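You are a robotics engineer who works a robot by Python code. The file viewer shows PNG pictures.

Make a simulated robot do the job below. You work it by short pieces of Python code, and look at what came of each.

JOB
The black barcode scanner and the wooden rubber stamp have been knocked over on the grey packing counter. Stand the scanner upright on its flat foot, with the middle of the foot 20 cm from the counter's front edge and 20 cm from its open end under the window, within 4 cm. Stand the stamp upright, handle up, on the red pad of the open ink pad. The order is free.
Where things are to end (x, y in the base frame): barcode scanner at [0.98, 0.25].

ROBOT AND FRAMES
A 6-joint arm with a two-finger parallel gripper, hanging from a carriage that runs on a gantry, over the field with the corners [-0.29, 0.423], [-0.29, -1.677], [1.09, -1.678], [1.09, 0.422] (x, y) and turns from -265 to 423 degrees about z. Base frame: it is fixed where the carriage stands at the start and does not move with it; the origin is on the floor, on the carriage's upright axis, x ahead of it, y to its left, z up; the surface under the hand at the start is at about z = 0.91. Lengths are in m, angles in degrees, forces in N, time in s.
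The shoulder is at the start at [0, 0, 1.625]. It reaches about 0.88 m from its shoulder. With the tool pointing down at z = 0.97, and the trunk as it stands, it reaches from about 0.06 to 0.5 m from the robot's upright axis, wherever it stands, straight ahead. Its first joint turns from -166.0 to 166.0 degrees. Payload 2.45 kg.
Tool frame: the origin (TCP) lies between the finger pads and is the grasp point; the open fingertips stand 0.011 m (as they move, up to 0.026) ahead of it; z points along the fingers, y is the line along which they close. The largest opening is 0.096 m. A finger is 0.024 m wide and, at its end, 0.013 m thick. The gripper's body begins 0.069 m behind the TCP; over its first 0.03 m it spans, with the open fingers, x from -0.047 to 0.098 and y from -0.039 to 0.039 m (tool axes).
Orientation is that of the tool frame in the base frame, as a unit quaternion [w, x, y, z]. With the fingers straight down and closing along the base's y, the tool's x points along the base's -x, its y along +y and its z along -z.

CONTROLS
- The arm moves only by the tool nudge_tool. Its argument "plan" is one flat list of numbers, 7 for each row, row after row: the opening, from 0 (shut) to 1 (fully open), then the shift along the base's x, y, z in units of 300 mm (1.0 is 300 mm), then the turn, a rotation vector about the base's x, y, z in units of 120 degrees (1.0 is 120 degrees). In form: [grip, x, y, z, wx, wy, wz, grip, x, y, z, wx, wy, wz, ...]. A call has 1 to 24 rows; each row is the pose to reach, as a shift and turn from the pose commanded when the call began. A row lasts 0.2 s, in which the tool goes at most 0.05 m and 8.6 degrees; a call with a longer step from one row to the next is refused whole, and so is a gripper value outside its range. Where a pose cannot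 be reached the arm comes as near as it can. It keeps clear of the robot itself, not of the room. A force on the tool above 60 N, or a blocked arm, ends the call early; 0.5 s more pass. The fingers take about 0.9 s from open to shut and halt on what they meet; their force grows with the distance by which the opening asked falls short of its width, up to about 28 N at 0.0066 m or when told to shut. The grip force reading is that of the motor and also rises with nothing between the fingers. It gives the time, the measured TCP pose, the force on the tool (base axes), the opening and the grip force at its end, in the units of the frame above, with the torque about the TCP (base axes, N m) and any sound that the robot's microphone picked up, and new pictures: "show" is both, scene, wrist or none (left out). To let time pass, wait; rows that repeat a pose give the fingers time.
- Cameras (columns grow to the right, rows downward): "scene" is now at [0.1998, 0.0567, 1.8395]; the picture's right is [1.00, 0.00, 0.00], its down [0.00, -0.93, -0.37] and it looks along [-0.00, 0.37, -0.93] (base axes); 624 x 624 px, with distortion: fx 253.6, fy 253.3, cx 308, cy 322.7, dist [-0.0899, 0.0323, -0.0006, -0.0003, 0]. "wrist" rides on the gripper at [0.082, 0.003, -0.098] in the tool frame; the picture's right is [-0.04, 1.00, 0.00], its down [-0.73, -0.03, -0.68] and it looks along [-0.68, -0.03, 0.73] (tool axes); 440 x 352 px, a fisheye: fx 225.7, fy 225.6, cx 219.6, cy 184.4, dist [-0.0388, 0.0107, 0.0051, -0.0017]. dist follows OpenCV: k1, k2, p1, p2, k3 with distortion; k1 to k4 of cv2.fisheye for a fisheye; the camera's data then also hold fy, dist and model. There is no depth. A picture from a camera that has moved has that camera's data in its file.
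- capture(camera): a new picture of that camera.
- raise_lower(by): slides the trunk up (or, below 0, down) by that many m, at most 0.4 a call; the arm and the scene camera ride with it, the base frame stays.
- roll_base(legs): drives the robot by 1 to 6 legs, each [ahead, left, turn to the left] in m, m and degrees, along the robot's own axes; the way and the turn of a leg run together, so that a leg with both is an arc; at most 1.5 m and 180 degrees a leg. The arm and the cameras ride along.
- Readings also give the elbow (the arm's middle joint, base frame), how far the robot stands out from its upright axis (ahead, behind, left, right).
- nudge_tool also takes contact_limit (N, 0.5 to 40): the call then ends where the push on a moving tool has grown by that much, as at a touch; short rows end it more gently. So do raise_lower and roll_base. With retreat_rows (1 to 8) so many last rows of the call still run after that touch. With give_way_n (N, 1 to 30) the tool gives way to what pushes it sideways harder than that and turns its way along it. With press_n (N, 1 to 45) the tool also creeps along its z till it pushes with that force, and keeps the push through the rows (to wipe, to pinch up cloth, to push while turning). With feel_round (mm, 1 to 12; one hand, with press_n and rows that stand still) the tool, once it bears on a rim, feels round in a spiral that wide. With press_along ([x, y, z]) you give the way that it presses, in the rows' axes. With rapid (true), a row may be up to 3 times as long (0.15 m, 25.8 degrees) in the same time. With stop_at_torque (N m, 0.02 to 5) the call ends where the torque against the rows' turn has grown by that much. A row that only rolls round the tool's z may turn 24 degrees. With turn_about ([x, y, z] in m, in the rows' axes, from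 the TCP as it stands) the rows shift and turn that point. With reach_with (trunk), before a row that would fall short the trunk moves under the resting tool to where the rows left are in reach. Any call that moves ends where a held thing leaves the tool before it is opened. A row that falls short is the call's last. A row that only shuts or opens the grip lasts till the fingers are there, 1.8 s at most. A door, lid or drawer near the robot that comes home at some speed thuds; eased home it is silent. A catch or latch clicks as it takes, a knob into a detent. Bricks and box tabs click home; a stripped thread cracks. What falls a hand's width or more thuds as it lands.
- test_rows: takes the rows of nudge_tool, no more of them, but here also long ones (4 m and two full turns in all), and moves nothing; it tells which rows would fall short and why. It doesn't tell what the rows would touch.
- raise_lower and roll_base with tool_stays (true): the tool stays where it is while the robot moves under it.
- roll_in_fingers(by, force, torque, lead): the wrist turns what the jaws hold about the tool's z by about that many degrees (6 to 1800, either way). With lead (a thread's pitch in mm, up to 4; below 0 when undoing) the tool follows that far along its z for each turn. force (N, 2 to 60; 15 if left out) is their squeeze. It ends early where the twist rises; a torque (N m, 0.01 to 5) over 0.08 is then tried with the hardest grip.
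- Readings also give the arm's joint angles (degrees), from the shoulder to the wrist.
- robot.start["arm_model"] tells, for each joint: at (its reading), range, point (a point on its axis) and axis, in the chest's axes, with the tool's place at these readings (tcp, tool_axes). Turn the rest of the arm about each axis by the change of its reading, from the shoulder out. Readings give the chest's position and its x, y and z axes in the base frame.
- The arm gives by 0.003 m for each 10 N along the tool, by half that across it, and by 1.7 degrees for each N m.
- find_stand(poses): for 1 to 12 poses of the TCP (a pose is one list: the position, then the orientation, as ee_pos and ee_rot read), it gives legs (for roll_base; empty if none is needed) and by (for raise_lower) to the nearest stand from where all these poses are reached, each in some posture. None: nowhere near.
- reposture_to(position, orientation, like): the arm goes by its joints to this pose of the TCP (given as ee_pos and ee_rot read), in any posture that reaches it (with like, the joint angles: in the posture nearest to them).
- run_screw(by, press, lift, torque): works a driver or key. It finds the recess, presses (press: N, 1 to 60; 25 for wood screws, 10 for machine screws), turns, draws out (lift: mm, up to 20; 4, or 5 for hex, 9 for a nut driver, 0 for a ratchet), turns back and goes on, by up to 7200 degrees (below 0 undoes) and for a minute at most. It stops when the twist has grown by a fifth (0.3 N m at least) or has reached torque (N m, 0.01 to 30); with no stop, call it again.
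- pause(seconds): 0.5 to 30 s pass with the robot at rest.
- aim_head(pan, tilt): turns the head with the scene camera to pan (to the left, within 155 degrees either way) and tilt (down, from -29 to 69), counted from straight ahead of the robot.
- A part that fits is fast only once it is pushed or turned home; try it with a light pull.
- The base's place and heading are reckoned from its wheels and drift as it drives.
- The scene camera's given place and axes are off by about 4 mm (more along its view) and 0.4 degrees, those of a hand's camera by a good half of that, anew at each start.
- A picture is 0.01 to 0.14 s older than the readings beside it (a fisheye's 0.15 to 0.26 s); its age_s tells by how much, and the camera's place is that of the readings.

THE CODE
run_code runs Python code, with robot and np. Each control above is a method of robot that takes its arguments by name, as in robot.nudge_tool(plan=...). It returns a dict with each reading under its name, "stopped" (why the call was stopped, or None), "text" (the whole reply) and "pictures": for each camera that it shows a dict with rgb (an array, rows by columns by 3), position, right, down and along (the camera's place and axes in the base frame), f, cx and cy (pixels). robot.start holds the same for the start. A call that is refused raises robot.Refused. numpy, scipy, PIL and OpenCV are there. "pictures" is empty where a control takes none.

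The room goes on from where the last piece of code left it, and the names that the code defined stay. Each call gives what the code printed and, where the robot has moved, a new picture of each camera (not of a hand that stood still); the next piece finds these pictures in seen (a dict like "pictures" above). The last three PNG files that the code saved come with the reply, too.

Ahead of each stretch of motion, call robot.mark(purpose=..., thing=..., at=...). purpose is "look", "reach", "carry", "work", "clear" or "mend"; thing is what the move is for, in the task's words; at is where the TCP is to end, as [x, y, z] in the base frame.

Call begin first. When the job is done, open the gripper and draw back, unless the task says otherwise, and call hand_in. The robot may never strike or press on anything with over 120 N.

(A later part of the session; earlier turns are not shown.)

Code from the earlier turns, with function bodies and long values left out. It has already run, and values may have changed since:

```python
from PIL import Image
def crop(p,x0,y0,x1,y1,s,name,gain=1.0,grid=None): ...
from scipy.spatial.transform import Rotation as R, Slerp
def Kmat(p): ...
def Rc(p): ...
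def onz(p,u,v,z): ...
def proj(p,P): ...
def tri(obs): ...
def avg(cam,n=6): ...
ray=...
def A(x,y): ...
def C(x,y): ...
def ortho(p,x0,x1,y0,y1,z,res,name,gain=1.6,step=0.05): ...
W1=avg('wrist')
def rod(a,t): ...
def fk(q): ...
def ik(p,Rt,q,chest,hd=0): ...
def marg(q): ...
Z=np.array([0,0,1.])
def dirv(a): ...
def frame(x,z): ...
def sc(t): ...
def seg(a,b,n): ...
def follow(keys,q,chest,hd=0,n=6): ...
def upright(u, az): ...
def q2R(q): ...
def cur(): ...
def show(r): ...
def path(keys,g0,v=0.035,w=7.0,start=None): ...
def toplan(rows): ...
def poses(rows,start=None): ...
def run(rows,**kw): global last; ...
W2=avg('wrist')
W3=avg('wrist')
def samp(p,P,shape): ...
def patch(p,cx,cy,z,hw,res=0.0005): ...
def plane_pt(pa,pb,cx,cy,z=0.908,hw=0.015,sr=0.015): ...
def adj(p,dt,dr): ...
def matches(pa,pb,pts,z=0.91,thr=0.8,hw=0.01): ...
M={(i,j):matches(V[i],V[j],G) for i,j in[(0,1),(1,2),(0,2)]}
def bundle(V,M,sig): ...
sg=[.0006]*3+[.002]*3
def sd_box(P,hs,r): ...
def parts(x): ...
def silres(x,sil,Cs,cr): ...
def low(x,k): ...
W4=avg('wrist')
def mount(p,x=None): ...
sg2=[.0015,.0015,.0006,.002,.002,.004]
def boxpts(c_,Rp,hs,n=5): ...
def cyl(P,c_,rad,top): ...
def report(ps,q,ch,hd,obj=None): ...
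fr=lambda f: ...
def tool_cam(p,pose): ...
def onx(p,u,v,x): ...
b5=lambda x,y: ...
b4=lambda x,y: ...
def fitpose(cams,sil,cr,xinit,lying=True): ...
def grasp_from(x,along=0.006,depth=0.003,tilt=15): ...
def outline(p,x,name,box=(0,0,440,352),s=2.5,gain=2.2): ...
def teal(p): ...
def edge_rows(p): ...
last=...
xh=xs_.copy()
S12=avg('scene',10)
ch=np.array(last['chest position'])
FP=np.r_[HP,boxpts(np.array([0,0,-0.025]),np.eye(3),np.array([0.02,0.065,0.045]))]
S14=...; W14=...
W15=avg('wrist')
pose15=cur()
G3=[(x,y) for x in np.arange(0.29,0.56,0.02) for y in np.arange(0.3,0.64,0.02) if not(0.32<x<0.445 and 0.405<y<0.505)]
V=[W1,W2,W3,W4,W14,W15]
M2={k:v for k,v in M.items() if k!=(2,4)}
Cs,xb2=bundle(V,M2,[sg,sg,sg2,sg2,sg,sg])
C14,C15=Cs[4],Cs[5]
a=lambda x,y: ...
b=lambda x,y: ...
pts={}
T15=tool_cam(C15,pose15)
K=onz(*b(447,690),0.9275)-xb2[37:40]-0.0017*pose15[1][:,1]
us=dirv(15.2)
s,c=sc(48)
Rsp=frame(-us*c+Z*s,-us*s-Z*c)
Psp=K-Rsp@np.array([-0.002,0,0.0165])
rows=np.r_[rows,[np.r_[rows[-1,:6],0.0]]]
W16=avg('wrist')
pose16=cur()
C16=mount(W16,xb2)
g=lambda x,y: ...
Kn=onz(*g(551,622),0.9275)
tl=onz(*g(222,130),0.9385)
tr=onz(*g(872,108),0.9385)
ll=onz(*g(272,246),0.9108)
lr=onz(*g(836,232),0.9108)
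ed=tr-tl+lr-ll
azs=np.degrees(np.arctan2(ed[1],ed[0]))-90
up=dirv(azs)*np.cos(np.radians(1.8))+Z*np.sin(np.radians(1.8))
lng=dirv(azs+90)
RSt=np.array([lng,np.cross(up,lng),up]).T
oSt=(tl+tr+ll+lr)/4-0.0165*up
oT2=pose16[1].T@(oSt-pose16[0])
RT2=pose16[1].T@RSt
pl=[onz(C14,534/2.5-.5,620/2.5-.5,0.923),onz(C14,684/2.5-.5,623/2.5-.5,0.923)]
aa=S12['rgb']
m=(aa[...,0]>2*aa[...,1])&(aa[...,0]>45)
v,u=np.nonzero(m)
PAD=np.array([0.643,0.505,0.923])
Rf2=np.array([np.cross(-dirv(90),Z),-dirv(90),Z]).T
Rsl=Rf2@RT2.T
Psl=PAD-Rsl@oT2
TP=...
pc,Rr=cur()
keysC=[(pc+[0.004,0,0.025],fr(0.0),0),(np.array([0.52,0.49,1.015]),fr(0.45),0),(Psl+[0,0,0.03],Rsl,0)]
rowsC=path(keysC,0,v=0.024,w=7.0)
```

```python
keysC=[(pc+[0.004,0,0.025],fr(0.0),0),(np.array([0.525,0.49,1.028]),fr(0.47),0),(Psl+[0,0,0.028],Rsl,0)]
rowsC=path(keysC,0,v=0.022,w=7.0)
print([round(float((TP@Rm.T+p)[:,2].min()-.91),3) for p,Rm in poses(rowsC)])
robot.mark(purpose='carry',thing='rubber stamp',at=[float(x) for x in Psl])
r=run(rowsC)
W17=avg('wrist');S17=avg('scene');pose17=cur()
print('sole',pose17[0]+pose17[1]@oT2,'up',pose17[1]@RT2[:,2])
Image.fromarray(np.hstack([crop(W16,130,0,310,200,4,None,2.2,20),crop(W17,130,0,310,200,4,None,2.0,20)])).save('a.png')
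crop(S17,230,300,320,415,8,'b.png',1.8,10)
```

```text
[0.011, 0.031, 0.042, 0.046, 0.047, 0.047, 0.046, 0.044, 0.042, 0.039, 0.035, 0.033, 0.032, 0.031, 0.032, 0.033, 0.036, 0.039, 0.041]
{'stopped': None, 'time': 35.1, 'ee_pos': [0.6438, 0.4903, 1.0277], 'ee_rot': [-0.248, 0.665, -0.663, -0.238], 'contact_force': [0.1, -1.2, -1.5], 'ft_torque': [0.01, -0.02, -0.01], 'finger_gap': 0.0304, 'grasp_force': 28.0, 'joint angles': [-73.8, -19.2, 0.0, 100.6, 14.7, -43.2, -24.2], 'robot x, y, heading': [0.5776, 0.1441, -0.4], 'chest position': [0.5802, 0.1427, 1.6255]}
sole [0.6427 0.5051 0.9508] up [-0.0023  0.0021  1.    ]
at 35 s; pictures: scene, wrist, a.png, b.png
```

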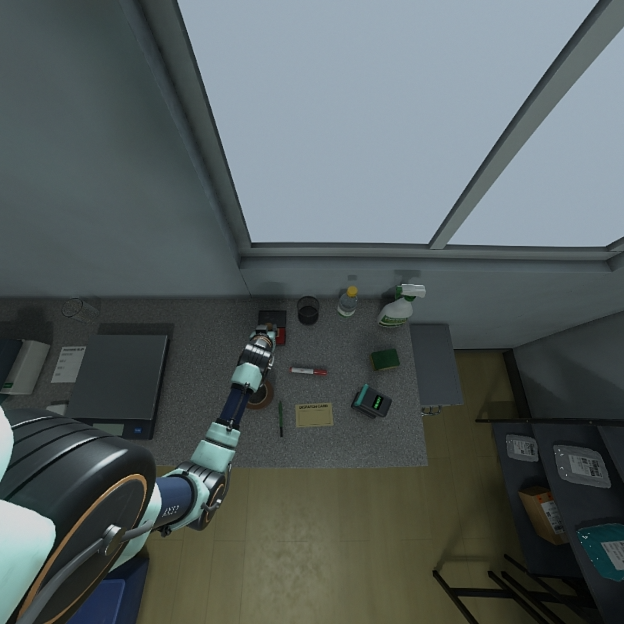

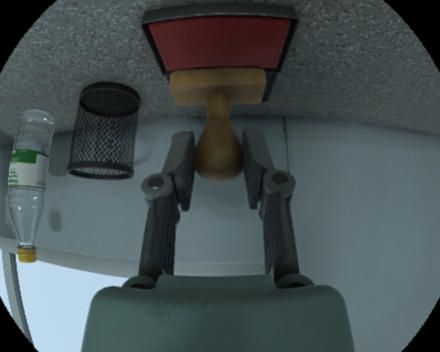

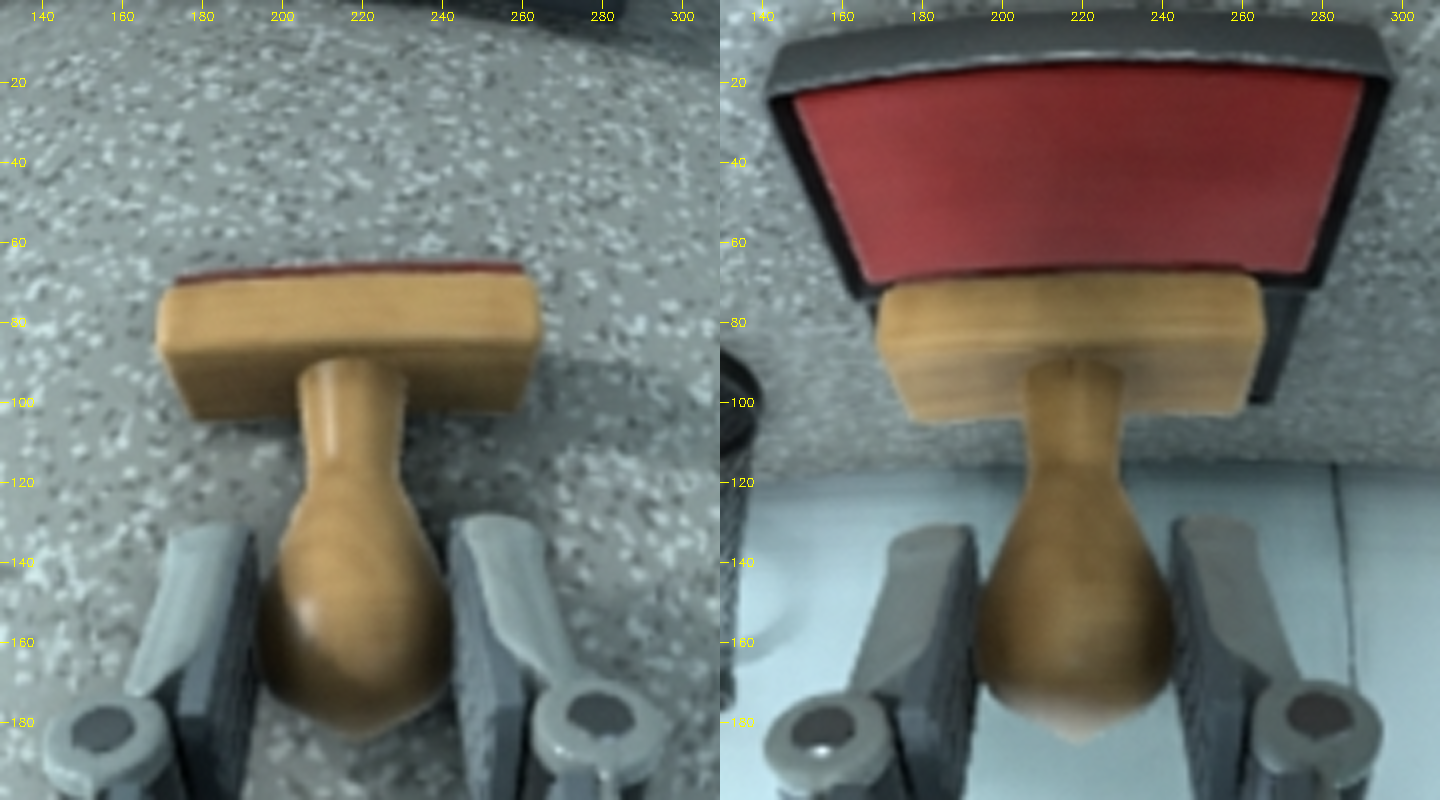

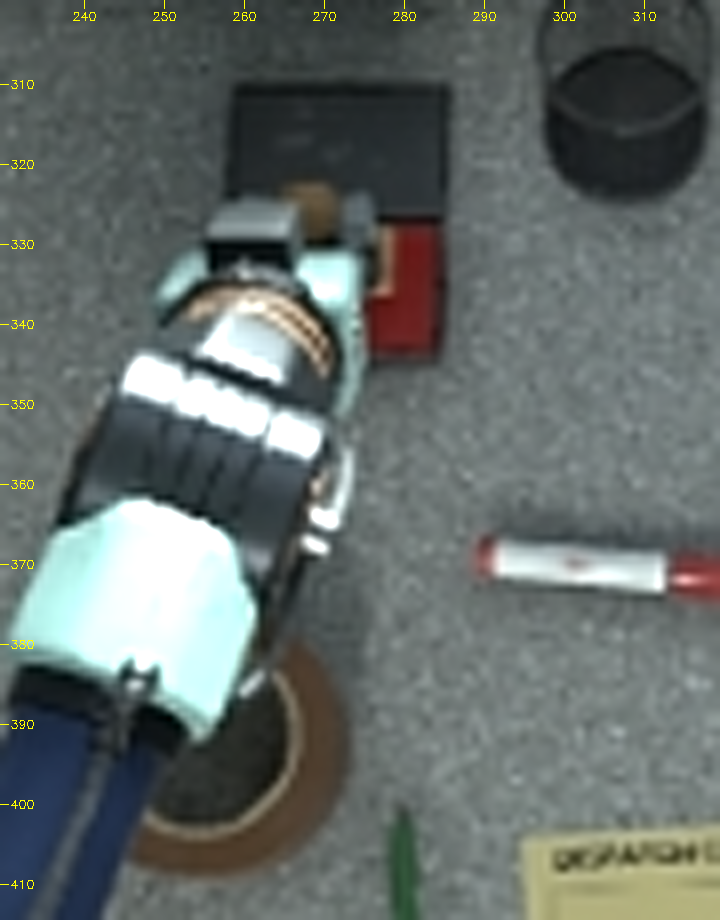

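```python
C17=mount(W17,xb2);k=lambda x,y:(C17,130+(x-720)/4-.5,y/4-.5)
t1=tri([k(1363,81),(C14,534/2.5-.5,620/2.5-.5)]);t2=tri([k(1307,273),(C14,684/2.5-.5,623/2.5-.5)]);print(t1,t2)
zp=(t1[0][2]+t2[0][2])/2
cs=np.array([onz(*k(*c_),zp) for c_ in[(793,98),(1363,81),(1307,273),(866,282)]]);print(cs,cs.mean(0))
PAD=cs.mean(0);assert 0.918<zp<0.929 and np.linalg.norm(PAD[:2]-[0.642,0.506])<0.008
Psl=PAD-Rsl@oT2
robot.mark(purpose='carry',thing='rubber stamp',at=[float(x) for x in Psl])
pc,Rr=cur();d=Psl-pc
zs=list(np.linspace(0,d[2]+0.004,6)[1:])+list(d[2]+0.004-0.0015*np.arange(1,8))
rows=np.array([[*(d[:2]*min(1,(i+1)/4)),z,0,0,0,0] for i,z in enumerate(zs)])
r=run(rows,contact_limit=2.5)
W18=avg('wrist');pose18=cur();print('sole',pose18[0]+pose18[1]@oT2,'up',pose18[1]@RT2[:,2])
crop(W18,110,0,330,200,5,'a.png',2.0,20)
```

```text
(array([0.589 , 0.4723, 0.9214]), [array([-1.6,  0.6]), array([-0.6, -1. ])]) (array([0.5888, 0.537 , 0.9211]), [array([-2.3,  1. ]), array([-1. , -1.9])])
[[0.689  0.4722 0.9213]
 [0.588  0.4716 0.9213]
 [0.587  0.5349 0.9213]
 [0.6894 0.5349 0.9213]] [0.6383 0.5034 0.9213]
{'stopped': "stopped in row 11: the force on the tool changed by as much as was asked; the commanded pose now lies on the row's line, as far along as the tool got", 'time': 37.9, 'ee_pos': [0.6394, 0.4878, 0.9962], 'ee_rot': [-0.247, 0.666, -0.663, -0.238], 'contact_force': [0.5, -0.1, 0.9], 'ft_torque': [0.0, -0.01, 0.0], 'finger_gap': 0.0304, 'grasp_force': 27.6, 'joint angles': [-74.7, -18.0, 0.0, 93.5, 15.7, -37.3, -25.1], 'robot x, y, heading': [0.5776, 0.1441, -0.4], 'chest position': [0.5802, 0.1428, 1.6254]}
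sole [0.6382 0.5025 0.9193] up [-0.0015  0.0039  1.    ]
at 38 s; pictures: scene, wrist, a.png
```

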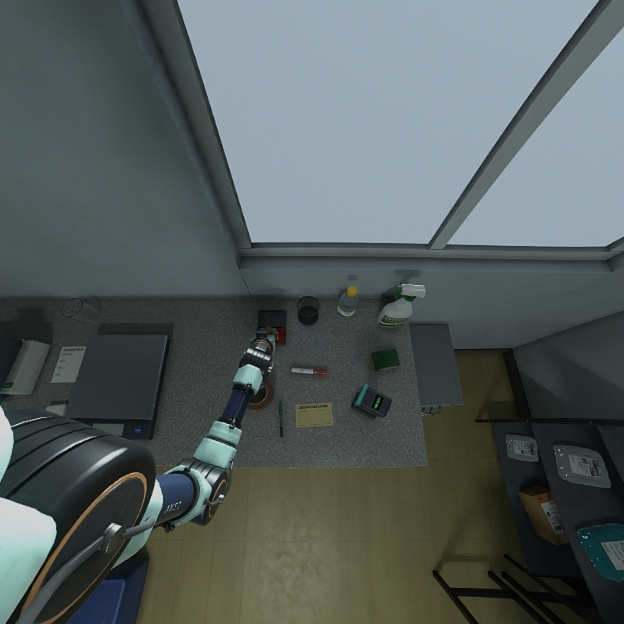

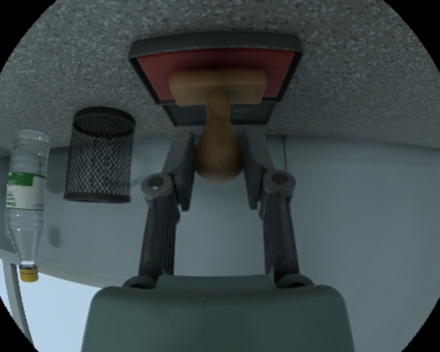

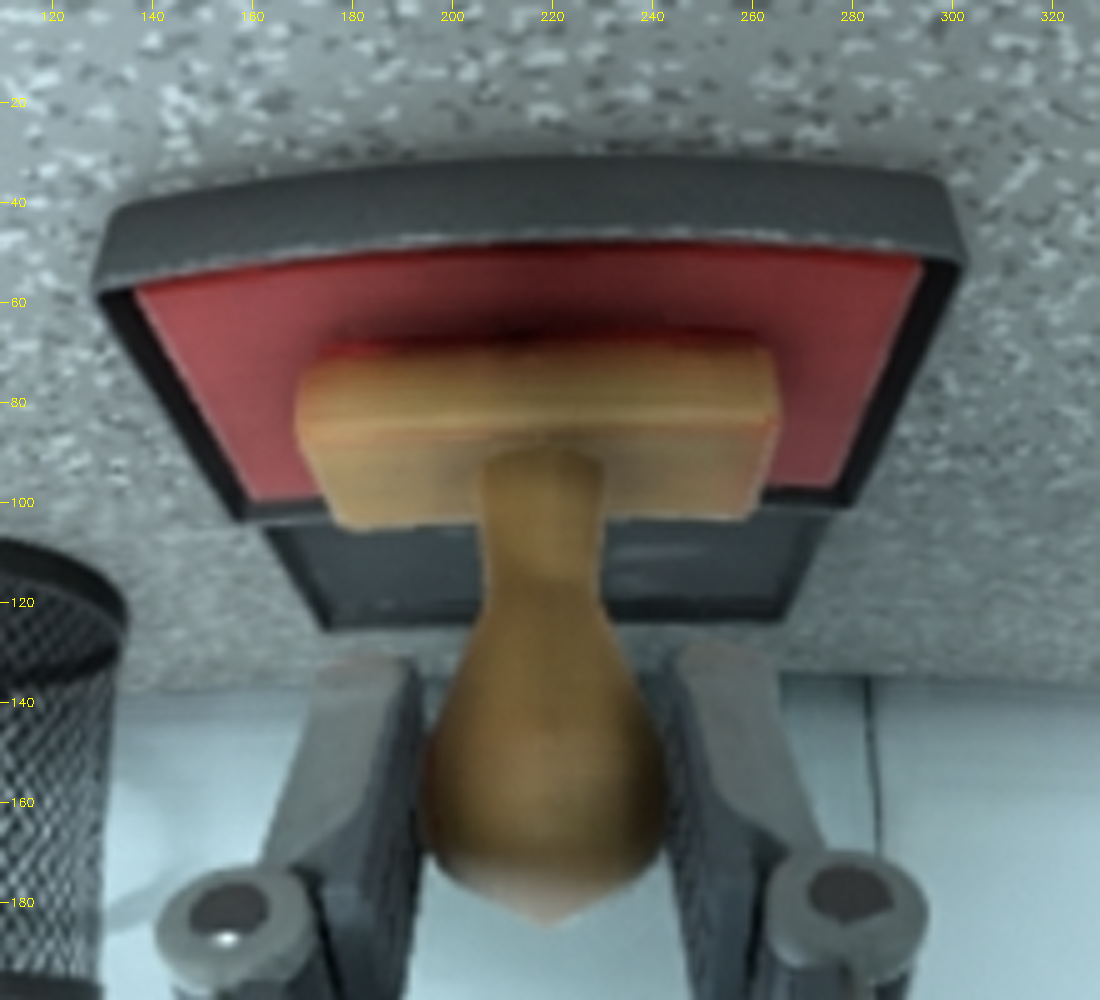

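```python
pc,Rr=cur();back=pc-0.13*Rr[:,2]
rows=np.r_[[[0,0,0,0,0,0,0.7]],path([(back,Rr,1.0)],0.7,v=0.03)]
print(robot.test_rows(plan=toplan(rows))['text'])
robot.mark(purpose='clear',thing='rubber stamp',at=[float(x) for x in back])
r=run(rows)
W19=avg('wrist');S19=avg('scene')
Image.fromarray(crop(W19,40,0,340,200,3.5,None,2.0)[::-1,::-1].copy()).save('a.png')
ortho(S19,0.1,1.3,0.0,0.7,0.91,0.001,'b.png')
outline(S19,xh,'c.png',(310,350,440,480),7,1.5)
print('foot middle',xh[:3],'corner',onz(S19,427,465.5,.91))
```

```text
every row is in reach
{'stopped': None, 'time': 40.2, 'ee_pos': [0.6384, 0.4059, 1.0948], 'ee_rot': [-0.249, 0.665, -0.661, -0.241], 'contact_force': [-0.4, 0.2, 0.2], 'ft_torque': [-0.02, 0.02, -0.02], 'finger_gap': 0.0959, 'grasp_force': 0.0, 'joint angles': [-64.7, -34.7, 0.0, 122.3, 20.2, -51.6, -33.4], 'robot x, y, heading': [0.5776, 0.1441, -0.4], 'chest position': [0.5802, 0.1428, 1.6255]}
foot middle [0.9798 0.2491 0.913 ] corner [1.1772 0.0503 0.91  ]
at 40 s; pictures: scene, wrist, a.png, b.png, c.png
```

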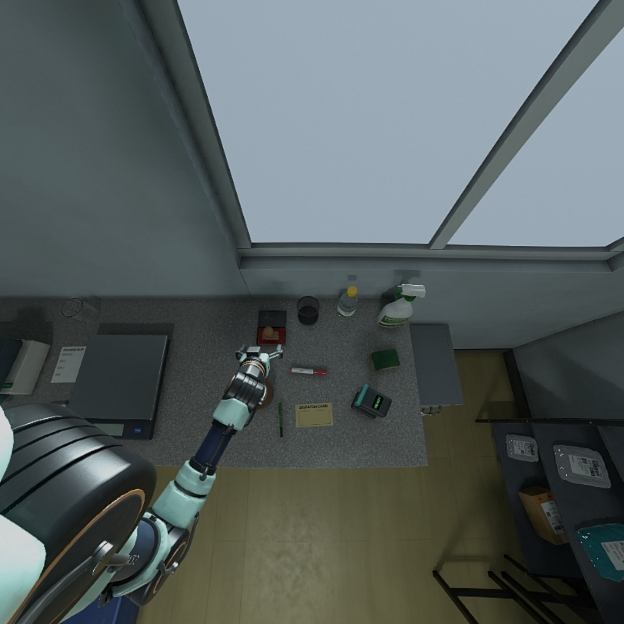

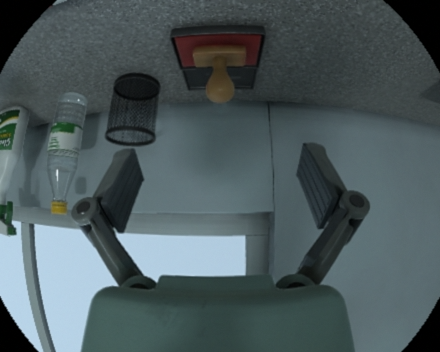

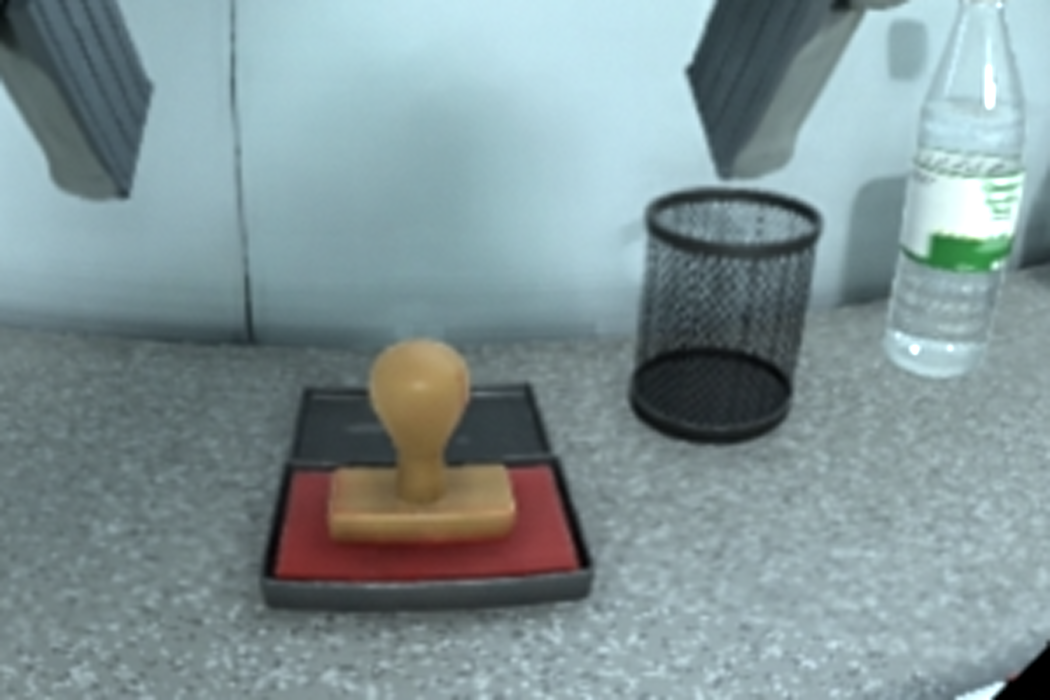

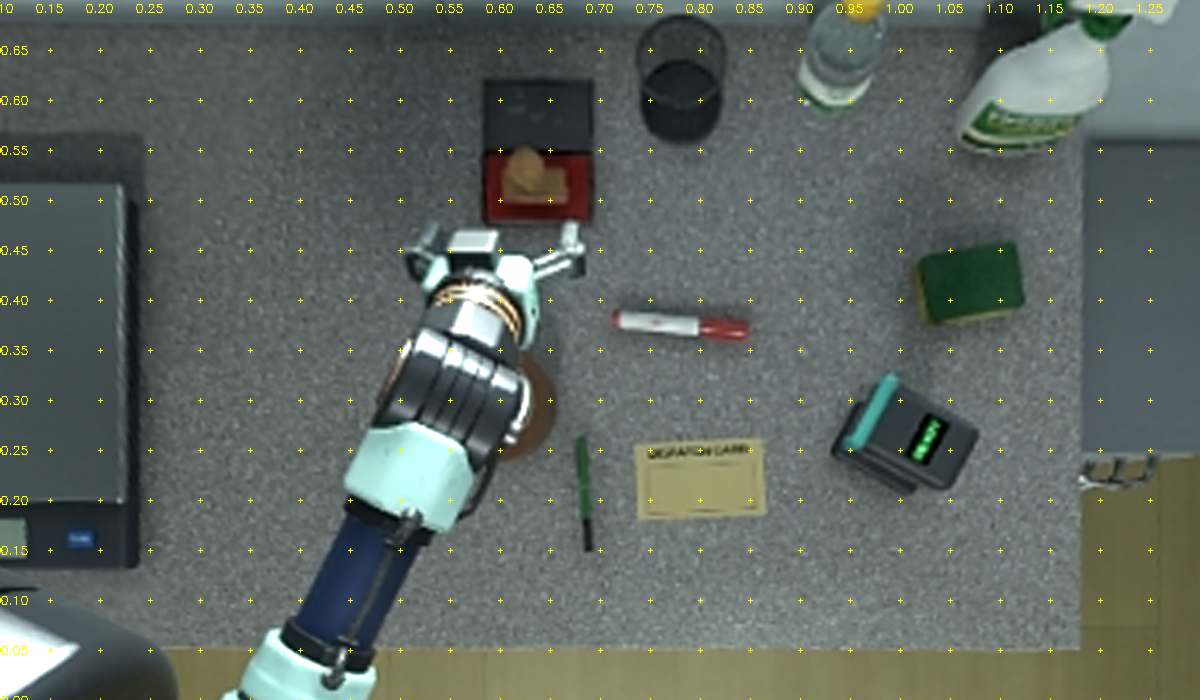

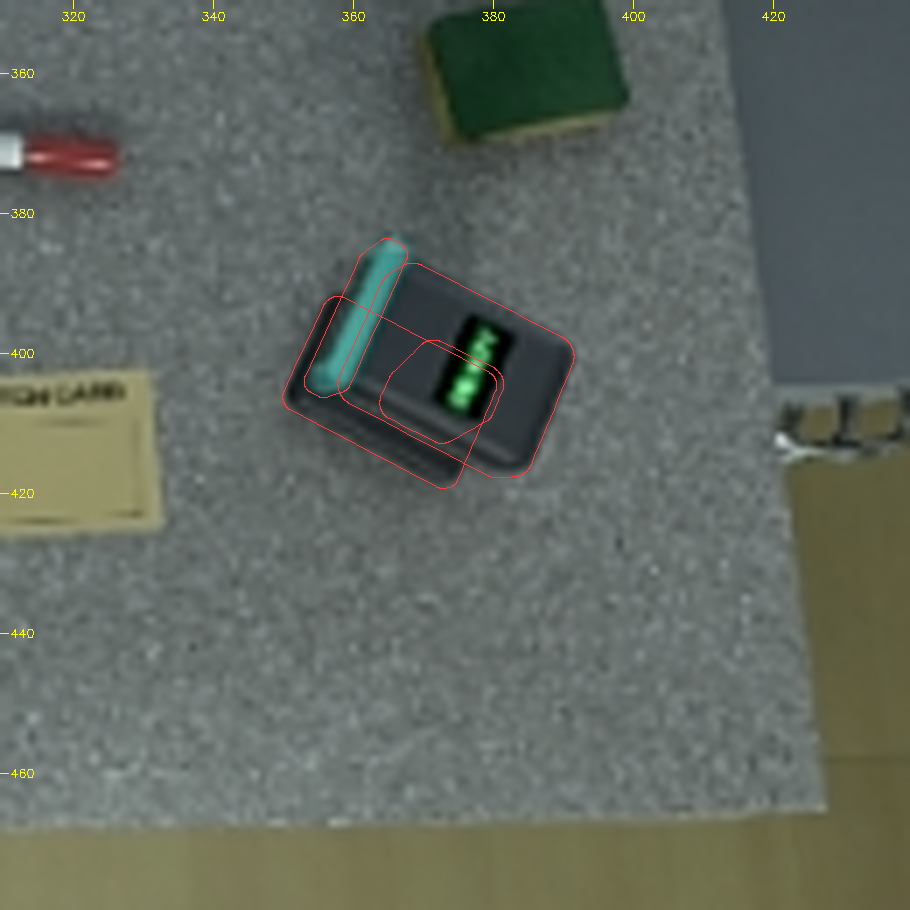

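Request:
hand_in()

```text
Handed in.
```

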